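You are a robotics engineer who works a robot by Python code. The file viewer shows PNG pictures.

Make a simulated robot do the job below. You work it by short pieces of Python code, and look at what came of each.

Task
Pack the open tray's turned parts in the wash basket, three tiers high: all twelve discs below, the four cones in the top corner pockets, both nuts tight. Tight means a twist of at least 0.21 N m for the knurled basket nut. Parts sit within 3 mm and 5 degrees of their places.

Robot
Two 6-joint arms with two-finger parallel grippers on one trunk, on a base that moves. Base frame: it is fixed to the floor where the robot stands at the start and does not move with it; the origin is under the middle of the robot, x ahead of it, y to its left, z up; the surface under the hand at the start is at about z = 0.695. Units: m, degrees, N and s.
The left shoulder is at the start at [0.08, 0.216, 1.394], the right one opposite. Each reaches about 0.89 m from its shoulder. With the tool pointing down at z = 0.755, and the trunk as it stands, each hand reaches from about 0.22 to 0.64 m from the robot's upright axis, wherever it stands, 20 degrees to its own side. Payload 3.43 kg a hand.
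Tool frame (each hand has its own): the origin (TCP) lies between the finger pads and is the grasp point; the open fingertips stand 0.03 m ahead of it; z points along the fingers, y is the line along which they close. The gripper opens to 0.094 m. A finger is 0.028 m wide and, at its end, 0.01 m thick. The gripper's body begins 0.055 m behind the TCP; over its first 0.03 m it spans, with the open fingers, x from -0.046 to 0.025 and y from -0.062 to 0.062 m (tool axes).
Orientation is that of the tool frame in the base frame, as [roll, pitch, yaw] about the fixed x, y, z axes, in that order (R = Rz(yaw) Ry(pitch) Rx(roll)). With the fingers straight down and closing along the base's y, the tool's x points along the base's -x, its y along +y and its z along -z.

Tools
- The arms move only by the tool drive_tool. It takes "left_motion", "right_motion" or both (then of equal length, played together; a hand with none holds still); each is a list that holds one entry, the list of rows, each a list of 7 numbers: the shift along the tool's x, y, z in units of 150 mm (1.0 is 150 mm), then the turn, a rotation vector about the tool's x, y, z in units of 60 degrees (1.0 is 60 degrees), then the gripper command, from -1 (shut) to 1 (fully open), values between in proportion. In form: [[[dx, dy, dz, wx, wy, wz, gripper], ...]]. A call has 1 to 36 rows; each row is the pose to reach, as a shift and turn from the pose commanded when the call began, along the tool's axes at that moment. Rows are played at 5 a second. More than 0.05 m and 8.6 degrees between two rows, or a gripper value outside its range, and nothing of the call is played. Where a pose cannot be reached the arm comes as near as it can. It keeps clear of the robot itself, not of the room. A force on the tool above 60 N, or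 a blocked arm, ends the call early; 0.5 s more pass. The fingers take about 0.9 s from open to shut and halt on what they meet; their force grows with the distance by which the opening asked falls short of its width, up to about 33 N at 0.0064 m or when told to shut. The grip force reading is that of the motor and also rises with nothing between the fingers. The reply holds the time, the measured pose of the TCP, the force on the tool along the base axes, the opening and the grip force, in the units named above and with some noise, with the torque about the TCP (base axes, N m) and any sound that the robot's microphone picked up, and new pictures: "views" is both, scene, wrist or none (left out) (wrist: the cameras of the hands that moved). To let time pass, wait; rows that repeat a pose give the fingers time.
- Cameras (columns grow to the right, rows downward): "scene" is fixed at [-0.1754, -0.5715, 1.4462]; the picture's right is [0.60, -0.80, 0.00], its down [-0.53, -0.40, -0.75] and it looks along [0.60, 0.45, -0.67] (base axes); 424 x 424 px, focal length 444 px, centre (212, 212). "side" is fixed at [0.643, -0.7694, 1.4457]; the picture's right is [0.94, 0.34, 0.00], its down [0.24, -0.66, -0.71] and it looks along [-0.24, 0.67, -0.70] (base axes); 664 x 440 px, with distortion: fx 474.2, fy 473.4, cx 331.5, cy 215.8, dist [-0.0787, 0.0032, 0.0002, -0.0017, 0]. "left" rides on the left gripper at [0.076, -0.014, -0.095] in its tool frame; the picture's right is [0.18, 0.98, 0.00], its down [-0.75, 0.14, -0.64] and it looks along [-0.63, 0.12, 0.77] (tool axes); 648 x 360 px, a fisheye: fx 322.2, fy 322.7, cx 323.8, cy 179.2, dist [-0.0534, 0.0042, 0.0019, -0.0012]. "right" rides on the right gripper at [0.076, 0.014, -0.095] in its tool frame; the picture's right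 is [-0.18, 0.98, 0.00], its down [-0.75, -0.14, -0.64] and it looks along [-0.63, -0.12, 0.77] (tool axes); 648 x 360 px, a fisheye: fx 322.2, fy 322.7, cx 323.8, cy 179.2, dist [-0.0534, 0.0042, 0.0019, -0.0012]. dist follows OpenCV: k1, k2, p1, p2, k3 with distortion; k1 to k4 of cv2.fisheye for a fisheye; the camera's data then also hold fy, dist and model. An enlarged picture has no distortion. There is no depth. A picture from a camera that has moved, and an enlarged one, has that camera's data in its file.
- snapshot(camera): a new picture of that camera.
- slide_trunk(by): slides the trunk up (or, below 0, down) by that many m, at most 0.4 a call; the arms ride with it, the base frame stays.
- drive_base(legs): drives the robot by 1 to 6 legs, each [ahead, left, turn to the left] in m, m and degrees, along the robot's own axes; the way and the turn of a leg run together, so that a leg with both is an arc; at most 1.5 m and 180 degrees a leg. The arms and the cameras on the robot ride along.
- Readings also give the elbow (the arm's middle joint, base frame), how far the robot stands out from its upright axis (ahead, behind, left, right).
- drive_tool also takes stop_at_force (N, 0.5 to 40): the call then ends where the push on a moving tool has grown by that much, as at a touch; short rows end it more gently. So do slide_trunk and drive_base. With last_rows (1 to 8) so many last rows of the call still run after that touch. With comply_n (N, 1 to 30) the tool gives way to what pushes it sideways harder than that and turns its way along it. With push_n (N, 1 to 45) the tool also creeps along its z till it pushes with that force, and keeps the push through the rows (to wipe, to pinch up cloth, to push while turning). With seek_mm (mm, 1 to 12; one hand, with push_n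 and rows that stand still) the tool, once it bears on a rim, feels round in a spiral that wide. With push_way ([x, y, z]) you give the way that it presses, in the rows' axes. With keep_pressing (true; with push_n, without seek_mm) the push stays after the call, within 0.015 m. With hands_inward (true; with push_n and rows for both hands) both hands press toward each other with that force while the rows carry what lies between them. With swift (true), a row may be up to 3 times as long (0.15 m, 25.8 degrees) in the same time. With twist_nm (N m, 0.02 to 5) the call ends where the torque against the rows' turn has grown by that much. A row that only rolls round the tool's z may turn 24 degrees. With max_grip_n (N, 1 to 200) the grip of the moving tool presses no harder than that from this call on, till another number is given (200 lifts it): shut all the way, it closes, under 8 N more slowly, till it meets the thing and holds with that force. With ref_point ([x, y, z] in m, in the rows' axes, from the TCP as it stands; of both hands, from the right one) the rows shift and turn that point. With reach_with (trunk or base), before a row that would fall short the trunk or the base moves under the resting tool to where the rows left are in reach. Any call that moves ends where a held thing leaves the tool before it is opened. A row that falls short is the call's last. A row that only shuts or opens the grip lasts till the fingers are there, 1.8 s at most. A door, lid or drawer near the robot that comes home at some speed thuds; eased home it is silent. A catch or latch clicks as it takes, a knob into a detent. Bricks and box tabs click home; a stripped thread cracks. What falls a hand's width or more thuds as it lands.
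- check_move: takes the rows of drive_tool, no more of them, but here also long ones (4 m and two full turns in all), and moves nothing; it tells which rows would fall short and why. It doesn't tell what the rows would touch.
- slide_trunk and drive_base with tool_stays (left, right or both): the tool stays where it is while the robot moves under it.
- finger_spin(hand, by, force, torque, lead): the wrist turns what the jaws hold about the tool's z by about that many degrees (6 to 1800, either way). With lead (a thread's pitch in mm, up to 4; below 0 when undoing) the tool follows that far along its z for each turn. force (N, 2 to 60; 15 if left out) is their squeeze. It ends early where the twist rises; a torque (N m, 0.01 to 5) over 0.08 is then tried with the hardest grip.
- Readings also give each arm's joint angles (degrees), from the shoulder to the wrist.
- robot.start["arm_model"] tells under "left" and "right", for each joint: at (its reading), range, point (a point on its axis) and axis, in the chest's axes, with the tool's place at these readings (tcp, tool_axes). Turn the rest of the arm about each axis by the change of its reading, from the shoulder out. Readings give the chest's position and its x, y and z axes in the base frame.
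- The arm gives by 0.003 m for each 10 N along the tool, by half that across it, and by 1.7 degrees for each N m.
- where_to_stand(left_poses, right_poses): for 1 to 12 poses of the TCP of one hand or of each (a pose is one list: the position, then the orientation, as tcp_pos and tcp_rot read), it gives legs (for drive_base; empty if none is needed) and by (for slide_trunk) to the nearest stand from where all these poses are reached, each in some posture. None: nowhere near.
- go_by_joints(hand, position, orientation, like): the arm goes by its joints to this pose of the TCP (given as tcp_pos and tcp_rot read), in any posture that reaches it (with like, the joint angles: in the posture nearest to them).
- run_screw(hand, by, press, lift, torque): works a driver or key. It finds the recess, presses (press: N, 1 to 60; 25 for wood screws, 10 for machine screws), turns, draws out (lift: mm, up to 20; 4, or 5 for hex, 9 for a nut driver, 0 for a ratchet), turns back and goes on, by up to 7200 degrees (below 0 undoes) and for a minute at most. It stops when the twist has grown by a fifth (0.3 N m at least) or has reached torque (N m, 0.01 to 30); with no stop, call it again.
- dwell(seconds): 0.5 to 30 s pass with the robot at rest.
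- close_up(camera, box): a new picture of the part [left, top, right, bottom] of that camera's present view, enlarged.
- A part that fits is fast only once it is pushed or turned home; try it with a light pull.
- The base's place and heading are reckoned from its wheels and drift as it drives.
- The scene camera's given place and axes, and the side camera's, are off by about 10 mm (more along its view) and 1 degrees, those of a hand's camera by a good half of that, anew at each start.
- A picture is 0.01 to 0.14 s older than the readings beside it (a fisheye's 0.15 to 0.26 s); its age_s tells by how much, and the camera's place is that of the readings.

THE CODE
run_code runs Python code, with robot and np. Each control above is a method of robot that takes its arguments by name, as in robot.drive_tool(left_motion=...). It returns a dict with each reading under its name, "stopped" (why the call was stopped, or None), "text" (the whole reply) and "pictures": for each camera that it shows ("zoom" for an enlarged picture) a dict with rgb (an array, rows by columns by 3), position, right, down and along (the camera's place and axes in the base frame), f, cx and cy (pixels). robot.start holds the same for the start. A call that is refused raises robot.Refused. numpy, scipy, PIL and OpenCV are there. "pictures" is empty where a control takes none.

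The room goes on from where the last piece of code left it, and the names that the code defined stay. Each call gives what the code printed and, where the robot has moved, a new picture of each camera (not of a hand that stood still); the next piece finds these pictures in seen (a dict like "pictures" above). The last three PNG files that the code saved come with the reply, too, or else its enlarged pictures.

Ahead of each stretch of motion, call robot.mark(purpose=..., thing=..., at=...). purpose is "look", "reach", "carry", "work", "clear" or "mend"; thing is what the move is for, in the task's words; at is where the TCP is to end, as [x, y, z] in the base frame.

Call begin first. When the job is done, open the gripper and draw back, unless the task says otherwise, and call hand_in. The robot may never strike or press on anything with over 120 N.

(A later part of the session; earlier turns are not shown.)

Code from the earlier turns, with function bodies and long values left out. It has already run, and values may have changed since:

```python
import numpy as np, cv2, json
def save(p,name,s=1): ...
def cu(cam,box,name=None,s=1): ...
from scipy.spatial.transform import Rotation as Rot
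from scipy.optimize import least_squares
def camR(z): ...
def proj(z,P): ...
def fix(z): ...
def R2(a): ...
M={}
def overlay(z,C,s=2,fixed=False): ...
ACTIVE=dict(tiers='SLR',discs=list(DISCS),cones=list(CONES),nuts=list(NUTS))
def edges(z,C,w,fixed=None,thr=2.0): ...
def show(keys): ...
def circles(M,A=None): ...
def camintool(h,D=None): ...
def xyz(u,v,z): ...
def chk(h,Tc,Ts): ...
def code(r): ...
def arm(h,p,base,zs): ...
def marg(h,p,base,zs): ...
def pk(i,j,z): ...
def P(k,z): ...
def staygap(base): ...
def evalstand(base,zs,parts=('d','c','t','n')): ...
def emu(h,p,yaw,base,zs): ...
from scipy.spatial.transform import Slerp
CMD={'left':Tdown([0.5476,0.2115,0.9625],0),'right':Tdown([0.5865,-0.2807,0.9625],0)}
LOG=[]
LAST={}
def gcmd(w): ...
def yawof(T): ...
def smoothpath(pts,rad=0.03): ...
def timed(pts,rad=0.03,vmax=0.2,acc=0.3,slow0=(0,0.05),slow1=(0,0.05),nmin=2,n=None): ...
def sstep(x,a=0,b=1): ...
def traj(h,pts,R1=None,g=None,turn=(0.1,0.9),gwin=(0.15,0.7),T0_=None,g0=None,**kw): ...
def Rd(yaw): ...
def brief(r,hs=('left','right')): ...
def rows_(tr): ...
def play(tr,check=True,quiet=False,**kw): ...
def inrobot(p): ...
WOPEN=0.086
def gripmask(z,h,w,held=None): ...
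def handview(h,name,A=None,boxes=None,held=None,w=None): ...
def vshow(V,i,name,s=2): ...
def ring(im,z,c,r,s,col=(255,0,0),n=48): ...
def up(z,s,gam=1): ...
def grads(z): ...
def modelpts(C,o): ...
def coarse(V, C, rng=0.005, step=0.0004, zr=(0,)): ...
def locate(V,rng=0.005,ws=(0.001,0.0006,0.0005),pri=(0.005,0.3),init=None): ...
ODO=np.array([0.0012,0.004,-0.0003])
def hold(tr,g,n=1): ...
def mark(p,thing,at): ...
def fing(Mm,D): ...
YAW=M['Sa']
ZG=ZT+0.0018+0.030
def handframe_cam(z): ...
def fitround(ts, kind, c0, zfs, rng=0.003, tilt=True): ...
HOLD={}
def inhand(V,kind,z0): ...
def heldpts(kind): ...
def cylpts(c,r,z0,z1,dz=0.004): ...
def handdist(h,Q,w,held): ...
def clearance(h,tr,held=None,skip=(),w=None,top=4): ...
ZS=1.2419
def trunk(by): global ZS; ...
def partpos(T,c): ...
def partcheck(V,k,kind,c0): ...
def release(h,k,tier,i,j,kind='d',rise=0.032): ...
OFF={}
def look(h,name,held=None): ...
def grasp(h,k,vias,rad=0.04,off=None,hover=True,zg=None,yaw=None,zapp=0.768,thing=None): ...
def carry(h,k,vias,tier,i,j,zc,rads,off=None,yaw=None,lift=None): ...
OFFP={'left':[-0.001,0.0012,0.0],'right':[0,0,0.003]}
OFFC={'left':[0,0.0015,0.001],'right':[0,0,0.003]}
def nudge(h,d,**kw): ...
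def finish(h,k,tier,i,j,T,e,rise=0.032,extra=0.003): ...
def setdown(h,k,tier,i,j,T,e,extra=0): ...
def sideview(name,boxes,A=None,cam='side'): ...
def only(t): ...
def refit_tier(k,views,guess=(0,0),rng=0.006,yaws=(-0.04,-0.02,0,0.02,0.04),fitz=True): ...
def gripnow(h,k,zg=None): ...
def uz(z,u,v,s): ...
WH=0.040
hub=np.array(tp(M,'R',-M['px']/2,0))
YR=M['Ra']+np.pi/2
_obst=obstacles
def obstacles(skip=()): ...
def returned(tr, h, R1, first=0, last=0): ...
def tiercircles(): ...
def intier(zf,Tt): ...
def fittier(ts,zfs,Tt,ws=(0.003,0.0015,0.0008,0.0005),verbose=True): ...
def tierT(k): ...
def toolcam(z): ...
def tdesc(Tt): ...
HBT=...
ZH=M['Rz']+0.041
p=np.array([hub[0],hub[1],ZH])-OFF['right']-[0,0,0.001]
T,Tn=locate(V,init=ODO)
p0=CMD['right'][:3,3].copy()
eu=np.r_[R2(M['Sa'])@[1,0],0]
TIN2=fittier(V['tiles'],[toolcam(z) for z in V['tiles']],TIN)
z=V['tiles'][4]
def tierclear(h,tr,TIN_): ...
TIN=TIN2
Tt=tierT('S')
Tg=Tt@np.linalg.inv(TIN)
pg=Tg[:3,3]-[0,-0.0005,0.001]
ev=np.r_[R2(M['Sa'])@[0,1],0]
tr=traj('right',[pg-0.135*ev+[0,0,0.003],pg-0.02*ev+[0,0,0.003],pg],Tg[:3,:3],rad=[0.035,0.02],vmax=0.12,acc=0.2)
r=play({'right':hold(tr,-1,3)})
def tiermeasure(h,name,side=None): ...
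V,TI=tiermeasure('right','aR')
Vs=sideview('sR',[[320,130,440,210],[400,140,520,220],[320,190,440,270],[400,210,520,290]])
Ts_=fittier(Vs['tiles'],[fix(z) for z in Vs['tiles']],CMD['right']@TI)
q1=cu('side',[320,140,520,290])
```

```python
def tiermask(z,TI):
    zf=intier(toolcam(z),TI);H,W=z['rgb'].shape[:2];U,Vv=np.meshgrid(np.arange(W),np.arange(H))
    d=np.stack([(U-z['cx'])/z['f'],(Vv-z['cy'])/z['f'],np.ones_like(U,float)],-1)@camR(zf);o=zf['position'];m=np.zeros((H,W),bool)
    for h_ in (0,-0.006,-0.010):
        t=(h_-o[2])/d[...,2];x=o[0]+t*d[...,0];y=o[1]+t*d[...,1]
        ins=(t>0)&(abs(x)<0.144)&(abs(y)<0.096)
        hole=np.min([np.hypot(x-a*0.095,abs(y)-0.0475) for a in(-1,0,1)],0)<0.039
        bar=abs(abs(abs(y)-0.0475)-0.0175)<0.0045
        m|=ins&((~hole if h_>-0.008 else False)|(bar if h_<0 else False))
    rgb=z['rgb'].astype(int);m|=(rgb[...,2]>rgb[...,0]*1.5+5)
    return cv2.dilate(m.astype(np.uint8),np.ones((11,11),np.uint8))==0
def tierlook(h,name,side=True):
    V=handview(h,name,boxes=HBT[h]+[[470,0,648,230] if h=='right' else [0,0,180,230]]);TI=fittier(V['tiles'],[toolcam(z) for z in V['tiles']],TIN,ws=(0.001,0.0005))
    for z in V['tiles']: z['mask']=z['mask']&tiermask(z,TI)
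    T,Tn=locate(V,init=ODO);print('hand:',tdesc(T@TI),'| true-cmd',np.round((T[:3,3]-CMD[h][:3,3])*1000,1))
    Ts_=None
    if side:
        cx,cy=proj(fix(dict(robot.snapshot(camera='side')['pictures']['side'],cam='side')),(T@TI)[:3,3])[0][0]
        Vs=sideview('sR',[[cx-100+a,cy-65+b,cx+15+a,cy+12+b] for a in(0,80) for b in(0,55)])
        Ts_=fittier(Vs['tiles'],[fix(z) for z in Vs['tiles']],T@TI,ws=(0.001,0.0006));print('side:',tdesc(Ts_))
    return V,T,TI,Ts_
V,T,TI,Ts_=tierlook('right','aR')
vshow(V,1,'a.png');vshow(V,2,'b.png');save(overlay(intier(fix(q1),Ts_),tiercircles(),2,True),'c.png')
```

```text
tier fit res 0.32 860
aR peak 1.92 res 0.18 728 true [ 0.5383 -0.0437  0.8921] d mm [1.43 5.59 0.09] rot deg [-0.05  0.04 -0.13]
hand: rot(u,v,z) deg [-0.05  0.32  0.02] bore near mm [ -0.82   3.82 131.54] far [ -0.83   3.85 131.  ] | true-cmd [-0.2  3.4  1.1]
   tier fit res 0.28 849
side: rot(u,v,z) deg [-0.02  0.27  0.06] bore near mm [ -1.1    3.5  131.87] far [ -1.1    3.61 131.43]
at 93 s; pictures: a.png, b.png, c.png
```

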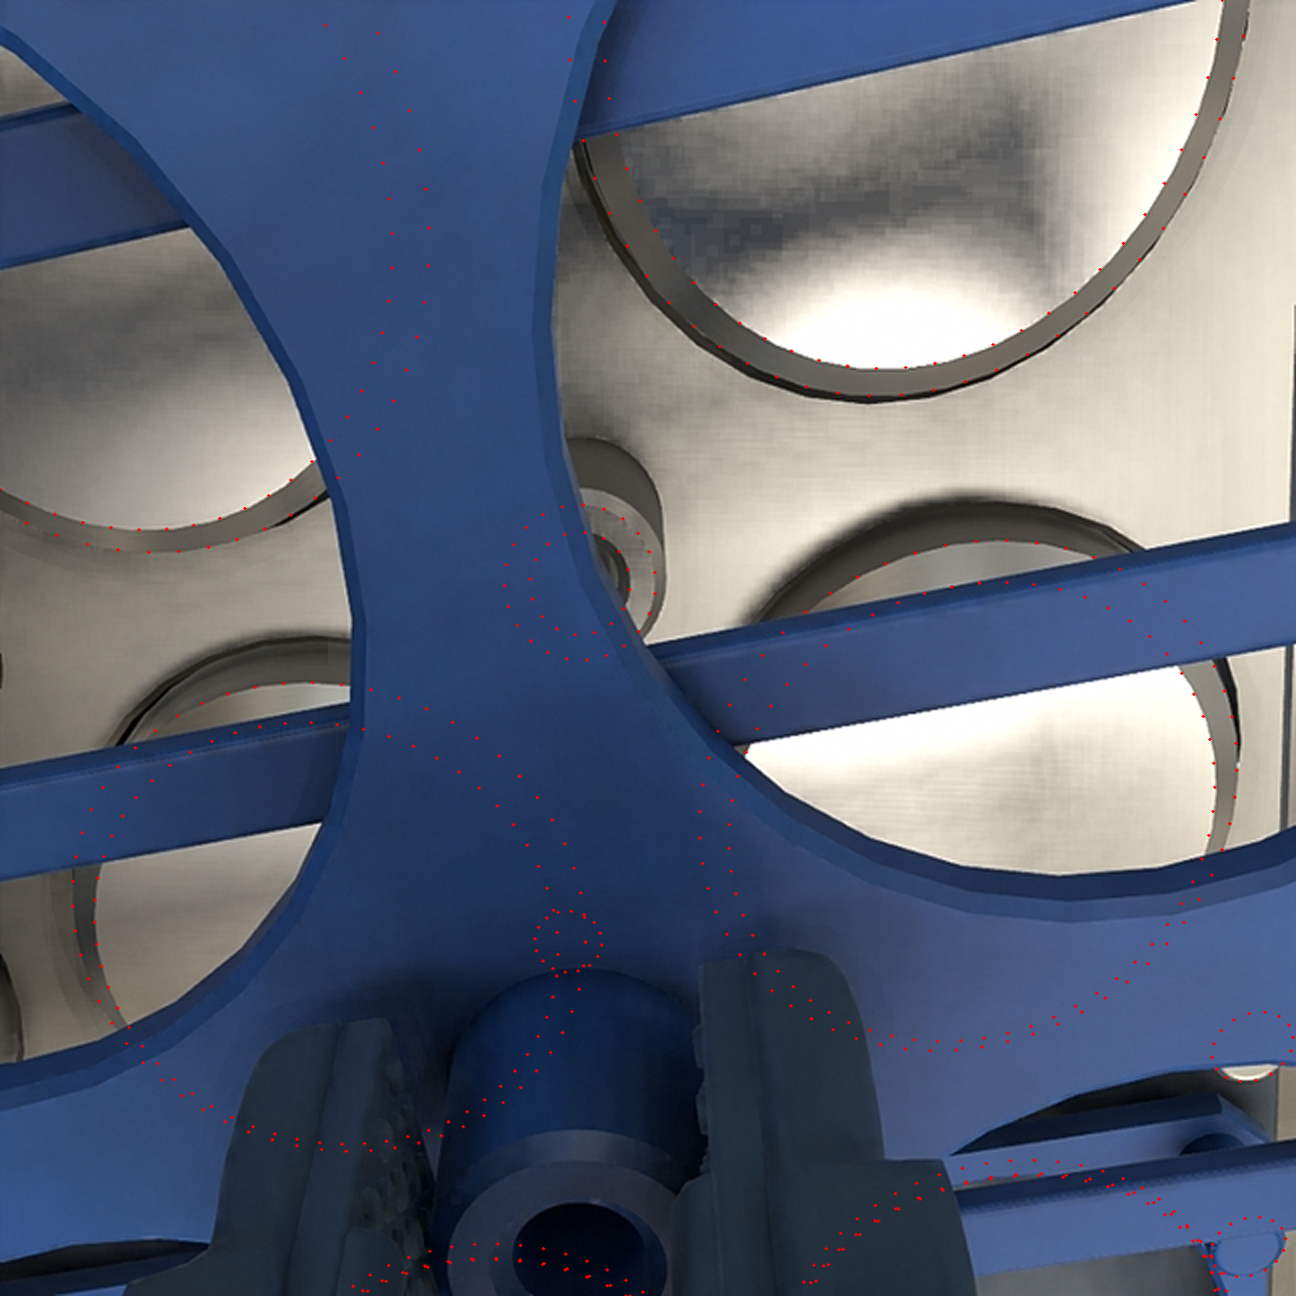

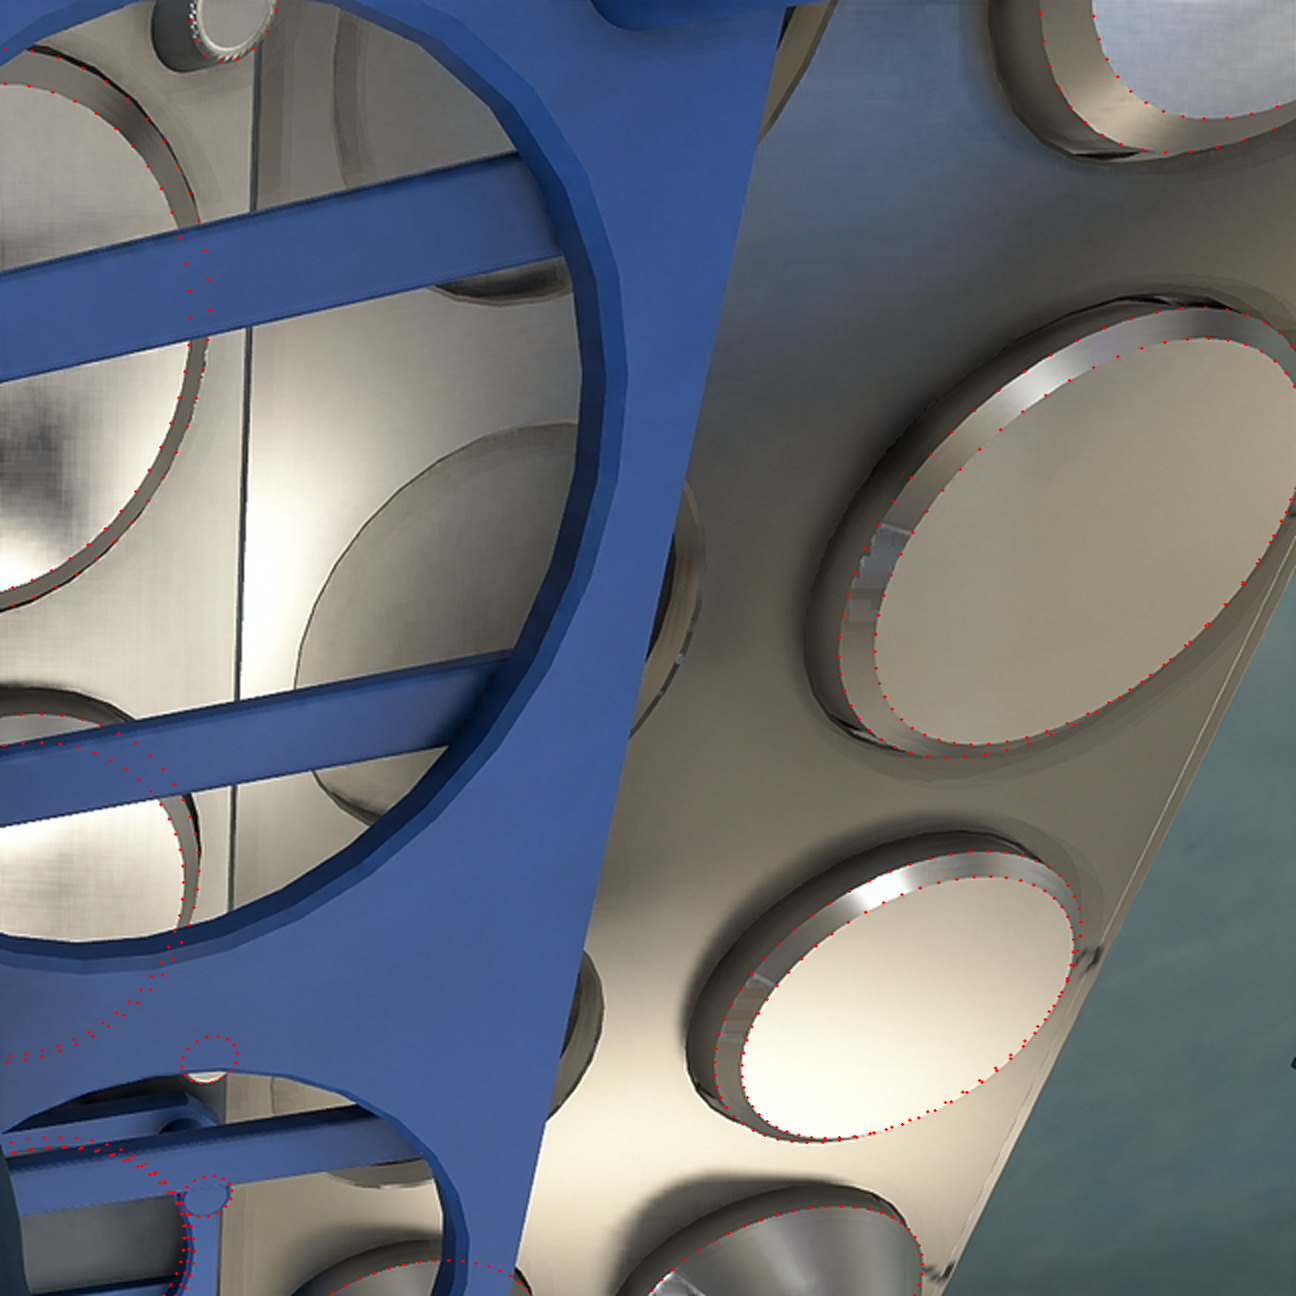

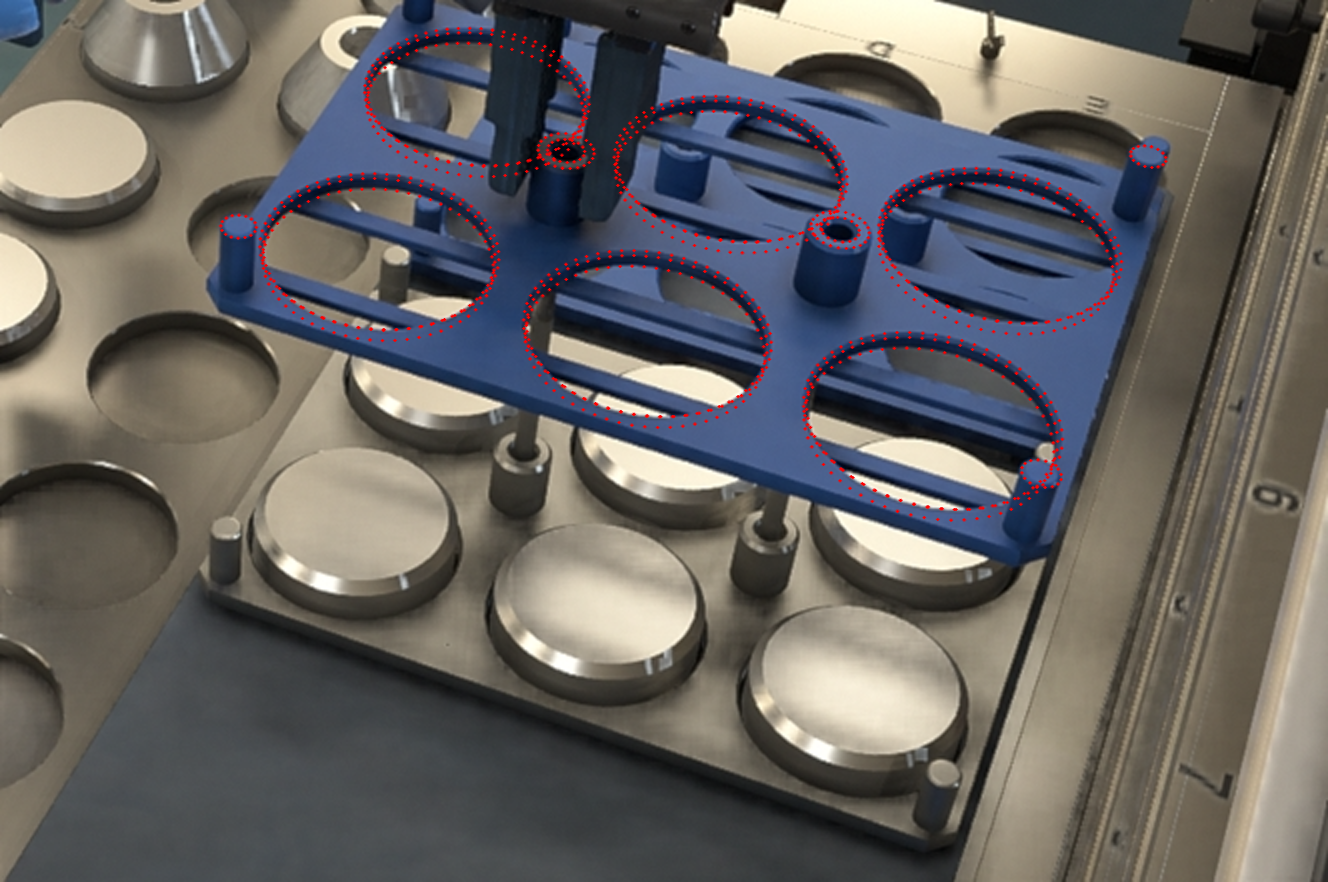

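```python
def tiercorr(h,Tt,dz,fixrot=True):
    # new commanded pose that puts the tier square on the rods, dz lower
    Tw=tierT('S');Tw[2,3]=Tt[2,3]+dz;D=Tw@np.linalg.inv(Tt)
    Tn=D@CMD[h]
    return Tn
def avgT(A,B):
    T_=A.copy();T_[:3,3]=(A[:3,3]+B[:3,3])/2;T_[:3,:3]=Rot.from_matrix([A[:3,:3],B[:3,:3]]).mean().as_matrix();return T_
Tn_=tiercorr('right',avgT(T@TI,Ts_),-0.004);print((Tn_[:3,3]-CMD['right'][:3,3])*1000)
mark('carry','tier',xyz(-0.0475,0,M['Sz']+0.076))
tr=traj('right',[Tn_[:3,3]],Tn_[:3,:3],vmax=0.012,nmin=3)
r=play({'right':hold(tr,-1,3)})
V,T,TI,Ts_=tierlook('right','bR')
```

```text
[ 0.34   -3.7421 -4.2426]
t=94.5 stopped=None
 right: pos [0.5366, -0.056, 0.8888] rot [-179.6, 0.0, -95.9] F [-0.7, -0.8, -2.9] Tq [0.0, 0.13, -0.03] w 0.0214 gf 33.0 j [-37.8, 31.6, 0.0, 75.8, -0.3, -107.2, -41.8] | meas-cmd [-2.2 -5.1  1.9]
 left_mean force: [-0.07, 0.04, -0.28]
 right_mean force: [0.07, 0.0, -2.01]
 right joints allow a turn about the tool's z of: [210.0, -130.0]
   tier fit res 0.31 861
bR peak 2.03 res 0.20 752 true [ 0.538  -0.051   0.8877] d mm [0.87 5.44 0.54] rot deg [-0.05 -0.01 -0.14]
hand: rot(u,v,z) deg [-0.11 -0.17  0.03] bore near mm [  0.07  -3.45 127.1 ] far [  0.07  -3.4  127.38] | true-cmd [-0.8 -0.1  0.9]
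   tier fit res 0.31 831
side: rot(u,v,z) deg [-0.11 -0.25  0.07] bore near mm [ -0.2   -3.43 127.31] far [ -0.2   -3.31 127.73]
at 95 s; pictures: scene, right, side, 710_zoom.png, 711_zoom.png, 712_zoom.png
```

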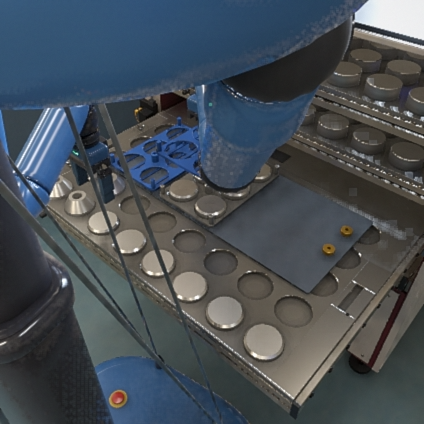

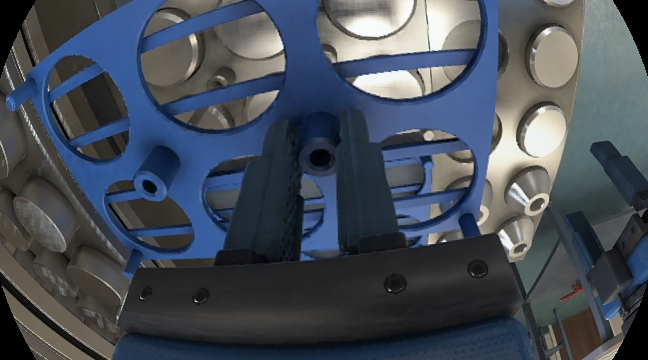

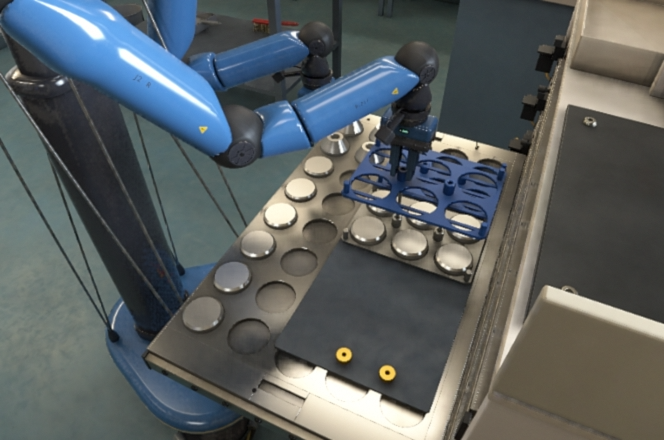

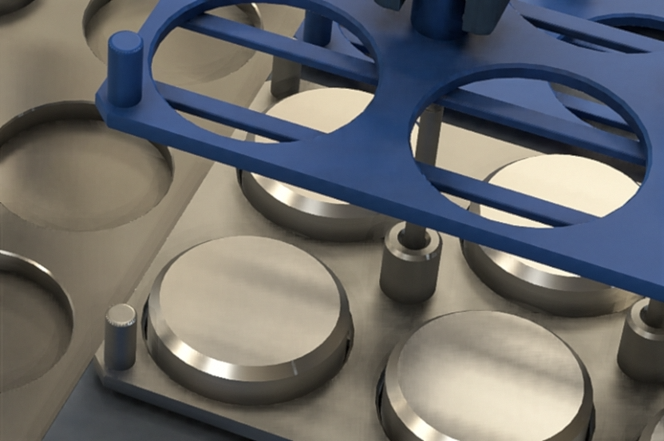

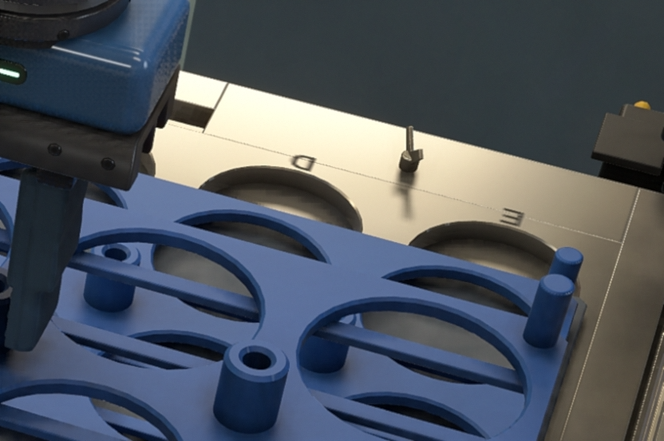

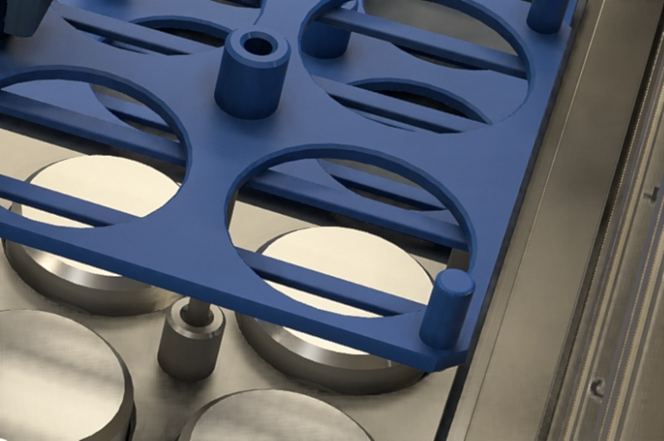

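```python
Tn_=CMD['right'].copy();Tn_[:3,3]+=0.0029*ev+[0,0,-0.002]
tr=traj('right',[Tn_[:3,3]],vmax=0.008,nmin=3)
r=play({'right':hold(tr,-1,3)})
V,T,TI,Ts_=tierlook('right','cR')
save(V['tiles'][3],'a.png')
```

```text
t=95.8 stopped=None
 right: pos [0.5383, -0.0518, 0.8868] rot [-179.6, 0.0, -95.9] F [0.3, 0.6, -2.0] Tq [0.02, 0.12, 0.05] w 0.0214 gf 33.0 j [-38.1, 32.1, 0.0, 74.6, -0.3, -106.5, -41.6] | meas-cmd [-0.8 -3.8  1.9]
 left_mean force: [0.09, 0.0, -0.03]
 right_mean force: [0.26, -0.11, -1.54]
 right joints allow a turn about the tool's z of: [210.0, -130.0]
   tier fit res 0.32 858
cR peak 2.04 res 0.20 726 true [ 0.5389 -0.047   0.8859] d mm [ 0.71  4.83 -0.59] rot deg [-0.06  0.03 -0.09]
hand: rot(u,v,z) deg [-0.12 -0.18  0.04] bore near mm [  0.55   0.61 125.3 ] far [  0.55   0.66 125.59] | true-cmd [-0.2  1.   1.1]
   tier fit res 0.28 829
side: rot(u,v,z) deg [-0.06 -0.26  0.07] bore near mm [  0.39   0.46 125.55] far [  0.39   0.58 125.98]
at 96 s; pictures: scene, right, side, a.png
```

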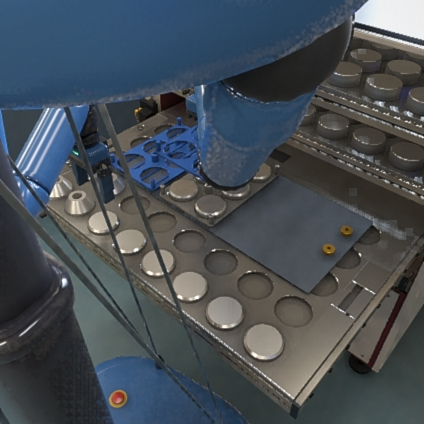

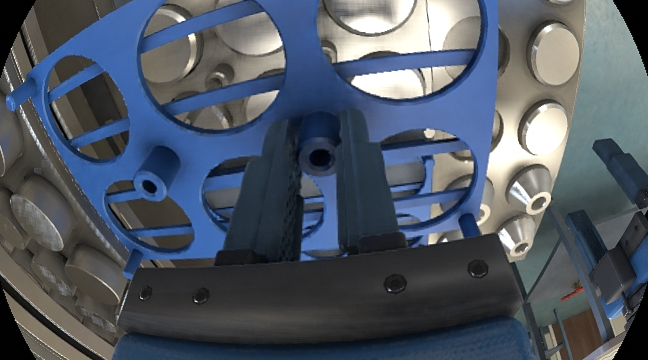

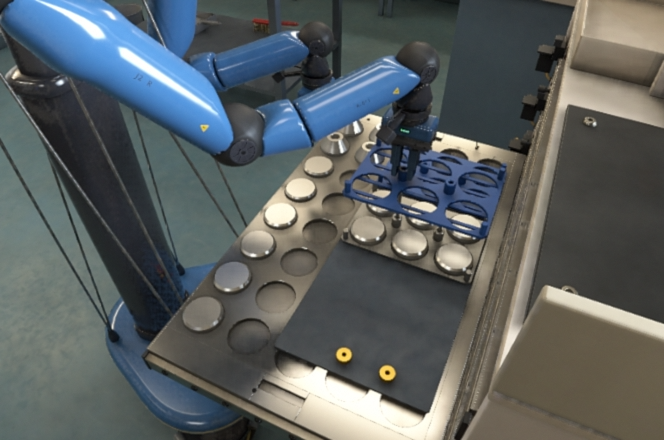

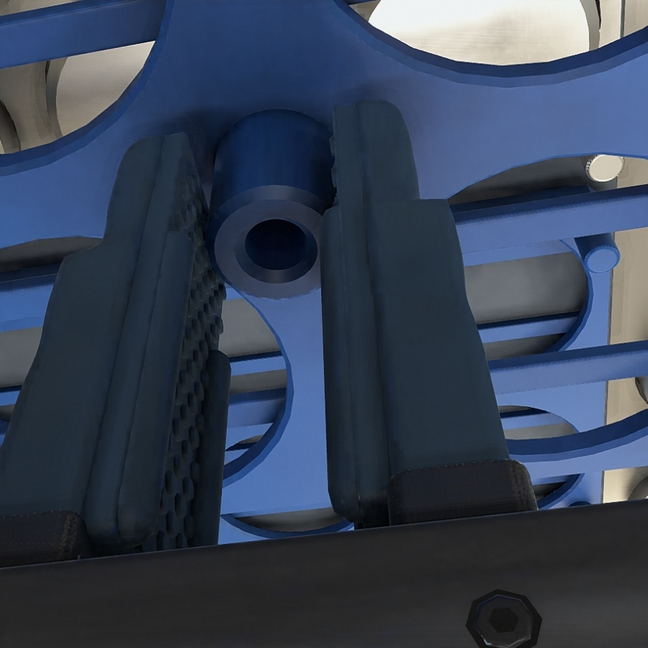

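```python
def trunk(by,**kw):
    global ZS
    z0=LAST['r']['chest position'][2]
    r=robot.slide_trunk(by=by,**kw);LAST['r']=r;LOG.append(r);d=r['chest position'][2]-z0;ZS=r['chest position'][2]
    for h in CMD: CMD[h][2,3]+=d
    print('trunk',d,ZS);brief(r);return r
mark('carry','tier',xyz(-0.0475,0,M['Sz']+0.076))
r=trunk(-0.024,stop_at_force=5)
V,T,TI,Ts_=tierlook('right','dR')
save(V['tiles'][3],'a.png')
```

```text
trunk -0.02190000000000003 1.3007
t=97.9 stopped=None
 left: pos [0.2987, 0.093, 0.8064] rot [-179.7, -0.3, 174.4] F [0.5, 0.8, 0.5] Tq [-0.03, -0.02, -0.03] w 0.0859 gf 0.0 j [18.3, -22.5, 0.0, 129.8, 0.2, -107.7, -28.4] | meas-cmd [-3.  -3.9 -1.8]
 right: pos [0.5392, -0.0513, 0.8621] rot [-179.6, 0.0, -95.9] F [0.0, -1.4, -1.8] Tq [-0.01, 0.11, -0.02] w 0.0214 gf 33.2 j [-38.0, 32.2, 0.0, 74.2, -0.3, -106.2, -41.6] | meas-cmd [ 0.1 -3.3 -0.9]
   tier fit res 0.33 859
dR peak 2.09 res 0.20 675 true [ 0.5396 -0.047   0.8623] d mm [ 0.57  4.66 -0.04] rot deg [ 0.04 -0.01 -0.09]
hand: rot(u,v,z) deg [-0.16 -0.14 -0.01] bore near mm [  1.19   0.67 101.66] far [  1.19   0.65 101.89] | true-cmd [ 0.5  1.  -0.7]
   tier fit res 0.27 830
side: rot(u,v,z) deg [-0.14 -0.21  0.03] bore near mm [  1.02   0.52 101.66] far [  1.02   0.57 102.01]
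at 98 s; pictures: scene, right, left, side, a.png
```

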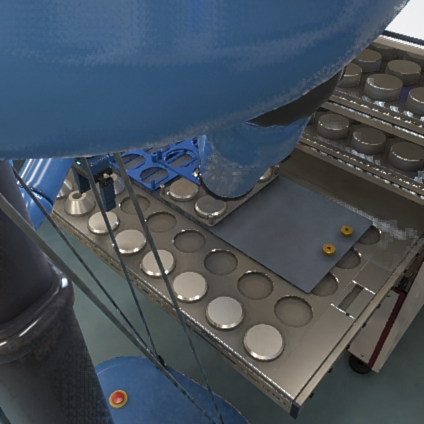

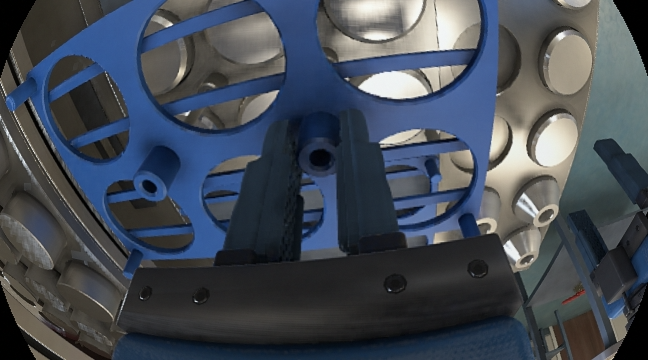

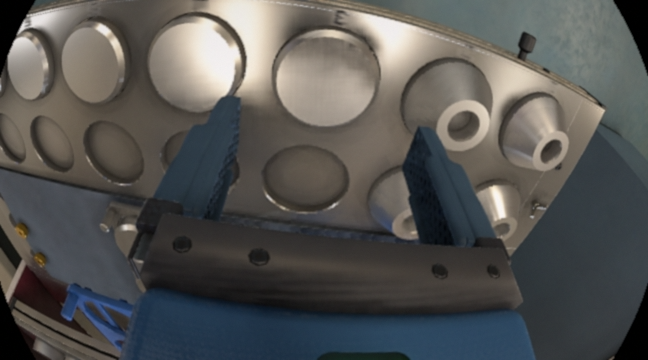

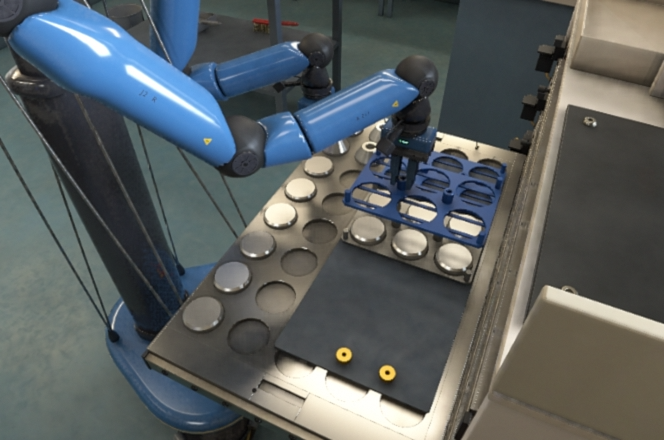

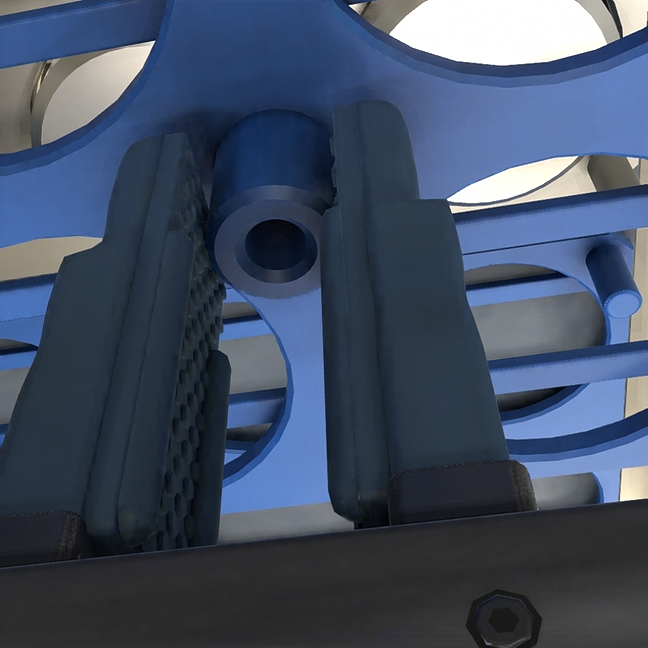

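```python
for h in CMD: CMD[h][2,3]-=0.0018
p0=CMD['right'][:3,3].copy();p1=p0-0.0009*eu-0.0003*ev
tr=traj('right',[p1+[0,0,-0.01],p1+[0,0,-0.080]],rad=0.005,vmax=0.025,slow1=(0.014,0.012))
r=play({'right':hold(tr,-1,2)},stop_at_force=6)
V,T,TI,Ts_=tierlook('right','eR')
save(V['tiles'][3],'a.png')
```

```text
t=102.4 stopped=stopped in row 20 (right hand): the force on the tool changed by as much as was asked; the commanded pose now lies on the row's line, as far along as the tool got
 right: pos [0.537, -0.0521, 0.7892] rot [-179.6, 0.0, -95.9] F [0.7, 0.0, -1.7] Tq [0.0, 0.11, -0.04] w 0.0214 gf 33.2 j [-38.1, 31.1, 0.0, 62.8, -0.2, -93.7, -41.5] | meas-cmd [-1.1 -3.9  8. ]
 right joints allow a turn about the tool's z of: [210.0, -130.0]
 stopped in row 20 (right hand): the force on the tool changed by as much as was asked; the commanded pose now lies on the row's line, as far along as the tool got
   tier fit res 0.35 842
eR peak 2.03 res 0.16 312 true [ 0.5385 -0.0471  0.7884] d mm [ 1.65  6.23 -1.01] rot deg [ 0.    0.05 -0.05]
hand: rot(u,v,z) deg [-0.04  0.07  0.04] bore near mm [ 0.09  0.48 27.83] far [ 0.09  0.54 27.71] | true-cmd [0.4 1.1 7.3]
   tier fit res 0.28 740
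side: rot(u,v,z) deg [-0.02 -0.03  0.05] bore near mm [-0.15  0.51 27.83] far [-0.15  0.59 27.87]
at 102 s; pictures: scene, right, side, a.png
```

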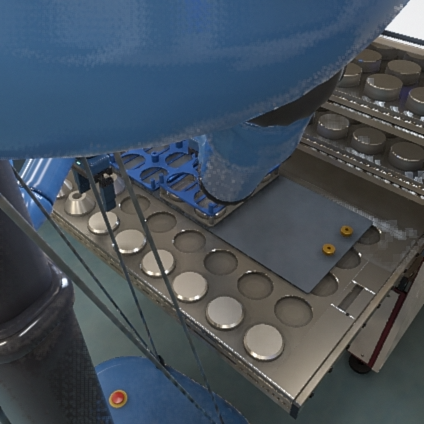

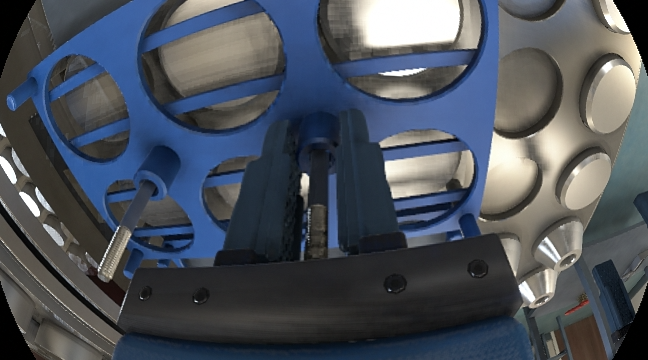

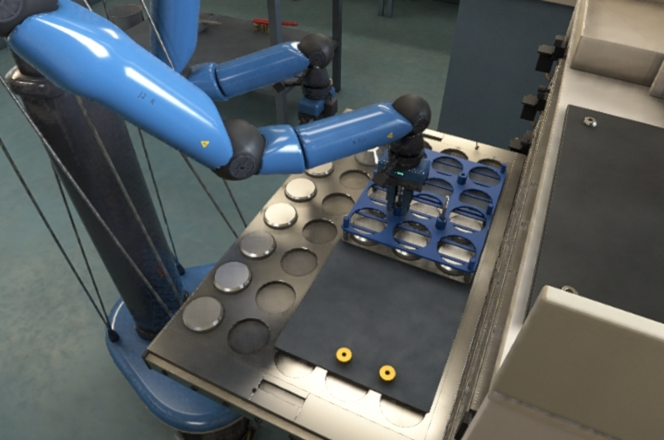

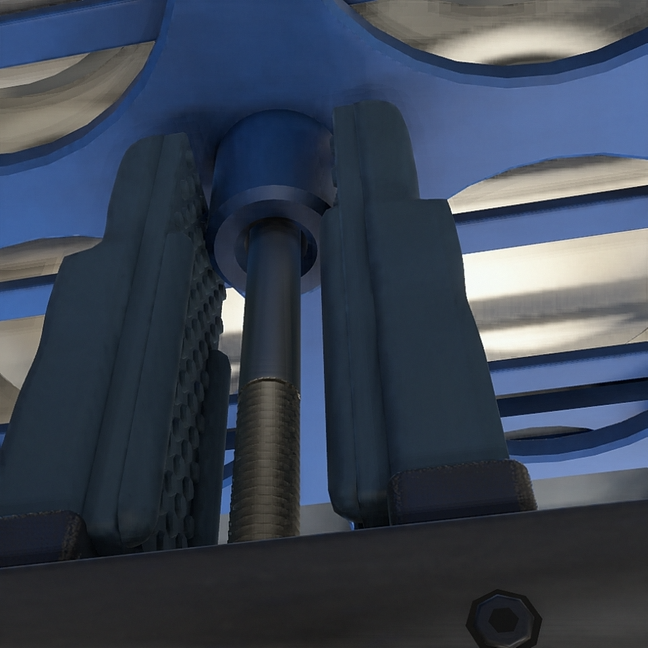

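```python
CMD['right'][2,3]=T[2,3]-0.001
p1=CMD['right'][:3,3]+[0,0,0.022];mark('clear','tier',p1)
g=gcmd(0.045);tr=[(CMD['right'].copy(),g)]+traj('right',[p1],Rd(YR),g0=g,vmax=0.06)
r=play({'right':hold(tr,g,2)})
M.update(Rx=M['Sx'],Ry=M['Sy']+0.0005,Rz=M['Sz']+0.035,Ra=M['Sa'])
Vs=sideview('sR2',[[325,170,440,247],[400,180,515,257],[325,210,440,287],[400,220,515,297]])
Ts_=fittier(Vs['tiles'],[fix(z) for z in Vs['tiles']],tierT('R'),ws=(0.001,0.0006));print('side:',tdesc(Ts_))
V=handview('right','fR',boxes=HBT['right']+[[470,0,648,230]])
TI=fittier(V['tiles'],[toolcam(z) for z in V['tiles']],np.linalg.inv(CMD['right'])@Ts_)
V2_=dict(V,tiles=[dict(z,mask=z['mask']&tiermask(z,TI)) for z in V['tiles']]);T,Tn=locate(V2_,init=ODO);print('hand:',tdesc(T@TI),(T[:3,3]-CMD['right'][:3,3])*1000)
q1=cu('side',[325,190,505,310]);q1['cam']='side';save(up(q1,2,0.8),'a.png')
```

```text
t=104.2 stopped=None
 right: pos [0.5378, -0.0538, 0.8101] rot [180.0, -0.3, -96.0] F [-0.1, 0.4, 0.6] Tq [-0.02, -0.02, 0.0] w 0.0452 gf 0.0 j [-38.0, 31.2, 0.0, 66.6, -0.2, -98.0, -41.6] | meas-cmd [-0.3 -5.6  0.7]
 left_mean force: [-0.35, -0.16, 0.01]
 right_mean force: [-0.1, 0.11, -0.07]
 right joints allow a turn about the tool's z of: [210.0, -130.0]
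   tier fit res 0.25 819
side: rot(u,v,z) deg [0.03 0.02 0.05] bore near mm [-0.6   0.34 27.84] far [-0.6   0.43 27.81]
   tier fit res 0.35 951
fR peak 2.41 res 0.19 423 true [ 0.538  -0.0484  0.8096] d mm [ 0.34  5.84 -0.18] rot deg [-0.03  0.05 -0.03]
hand: rot(u,v,z) deg [-0.02  0.07  0.02] bore near mm [-0.47  0.27 27.86] far [-0.47  0.3  27.75] [-0.0918 -0.2374  0.147 ]
at 104 s; pictures: scene, right, side, a.png
```

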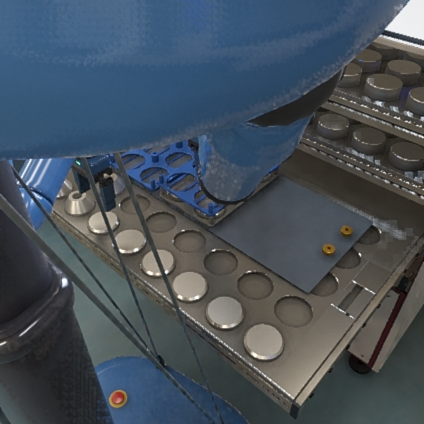

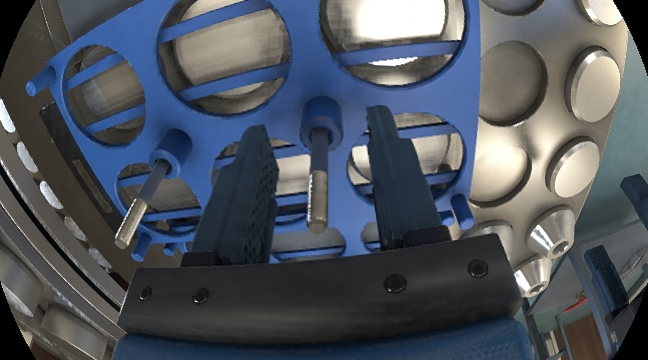

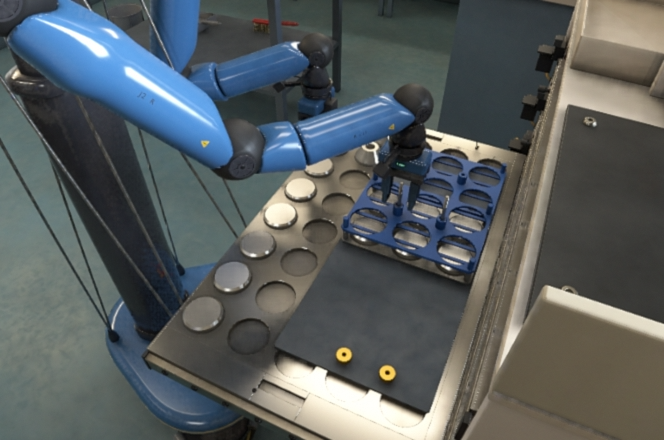

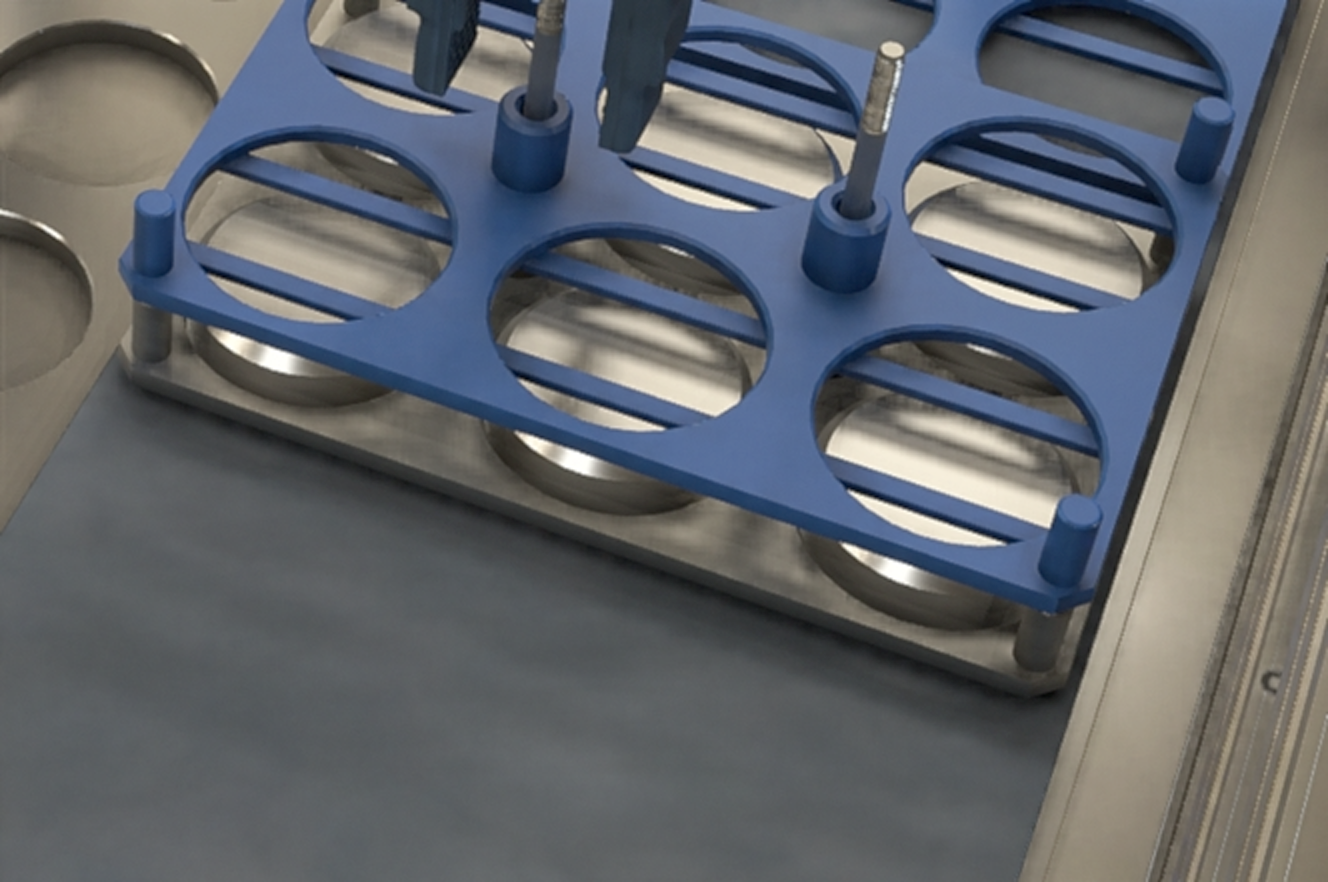

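```python
Tt=avgT(T@TI,Ts_);M.update(Rx=Tt[0,3],Ry=Tt[1,3],Rz=Tt[2,3],Ra=np.arctan2(Tt[1,0],Tt[0,0]));show(['Rx','Ry','Rz','Ra'])
LOWER=[k for k in ACTIVE['discs'] if k[1]=='1'];ACTIVE['discs']=[k for k in ACTIVE['discs'] if k[1]=='0'];ACTIVE['tiers']=['R','L'];print(ACTIVE)
ZC2=0.828
def grasp2(h,k,vias,rads,first=None,last=2,hover=False,zapp=0.765,vmax=0.2,gwin=0.3):
    kind=k[0];off=np.array(OFFP[h]);p=P(k,ZG)-off;mark('reach',{'d':'disc','c':'cone'}[kind],P(k,ZG))
    end=[p[0],p[1],0.7445] if hover else p
    tr=traj(h,list(vias)+[[p[0],p[1],zapp],end],None if first else Rd(YAW),gcmd(WOPEN),rad=list(rads)+[0.022],slow1=(0.015,0.04),vmax=vmax,gwin=(gwin,1))
    if first: tr=returned(tr,h,Rd(YAW),first,last)
    assert clearance(h,tr)>0.0028
    if hover:
        play({h:hold(tr,gcmd(WOPEN),3)},quiet=True);V,T=look(h,'h'+k);return V,T
    r=play({h:hold(hold(tr,gcmd(WOPEN),1),-1,2)},quiet=True)
    print('   grip w',r[h+'_width'],'F',r.get(h+'_mean force'),r[h+'_ft_torque'])
    ACTIVE['discs' if kind=='d' else 'cones'].remove(k)
    V,T=look(h,'g'+k,kind);c,tl=inhand(V,kind,M[k+'z']-T[2,3]);HOLD[h]=c
    assert 0.072<r[h+'_width']<0.078 and not r['stopped']
    return V,T
V,T=grasp2('right','d08',[xyz(-0.0475,-0.09,0.815)],[0.04],first=3,last=3,hover=True,vmax=0.16)
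V,T=gripnow('right','d08');OFFP['right']=OFF['right'].copy()
OFFC['right']=np.array([-0.0005,-0.0003,0.0])
V,T,e=carry('right','d08',[xyz(-0.05,-0.15,ZC2)],'R',0,-1,ZC2,[0.03,0.05,0.018],lift=ZG+0.045)
vshow(V,1,'a.png')
```

```text
Rx 585.16, Ry -50.99, Rz 748.28, Ra -100.69
{'tiers': ['R', 'L'], 'discs': ['d03', 'd04', 'd05', 'd06', 'd07', 'd08'], 'cones': ['c01', 'c02', 'c11', 'c12'], 'nuts': ['nn', 'nf'], 'full': [('S', 1, 1), ('S', 0, 1), ('S', 1, -1), ('S', 0, -1), ('S', -1, -1), ('S', -1, 1)]}
rows 19 clear: d08 10.8@18, d07 12.0@18, Rhub-1 13.0@0, Rpost-1-1 13.3@6
hd08 peak 2.64 res 0.20 335 true [ 0.2522 -0.3881  0.7492] d mm [0.81 4.59 0.73] rot deg [-0.06 -0.06 -0.16]
   true-cmd [0.4 0.1 4.7] zaxis [ 0.002  -0.0025 -1.    ]
rows 4 clear: d08 4.8@3, d07 6.3@3
   grip w 0.075 F [0.22, 0.02, 0.68] [-0.01, -0.04, -0.01]
gd08 peak 2.66 res 0.18 169 true [ 0.2509 -0.3889  0.7251] d mm [-0.17  4.26 -0.55] rot deg [-0.12  0.05 -0.12]
   true-cmd [-0.4 -0.5  2.9] zaxis [ 0.0016 -0.0032 -1.    ]
in hand mm [  0.68   0.13 -16.41] tilt [0.19 0.1 ] res 0.20 86
rows 19 clear: Rplate 5.8@18, d07 11.4@0, Rhub-1 18.1@18, Rhub1 18.9@17
   held w 0.075 F [0.05, -0.35, -2.97]
pd08 peak 1.49 res 0.28 815 true [ 0.5802 -0.0997  0.7947] d mm [-0.16  4.8  -0.32] rot deg [ 0.    0.08 -0.11]
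   true-cmd [ 0.  -1.7  2.8] zaxis [ 0.0009 -0.0019 -1.    ]
in hand mm [  0.72   0.13 -16.45] tilt [0.16 0.09] res 0.19 86
   corr mm [-0.59  1.46]
at 115 s; pictures: scene, right, side, a.png
```

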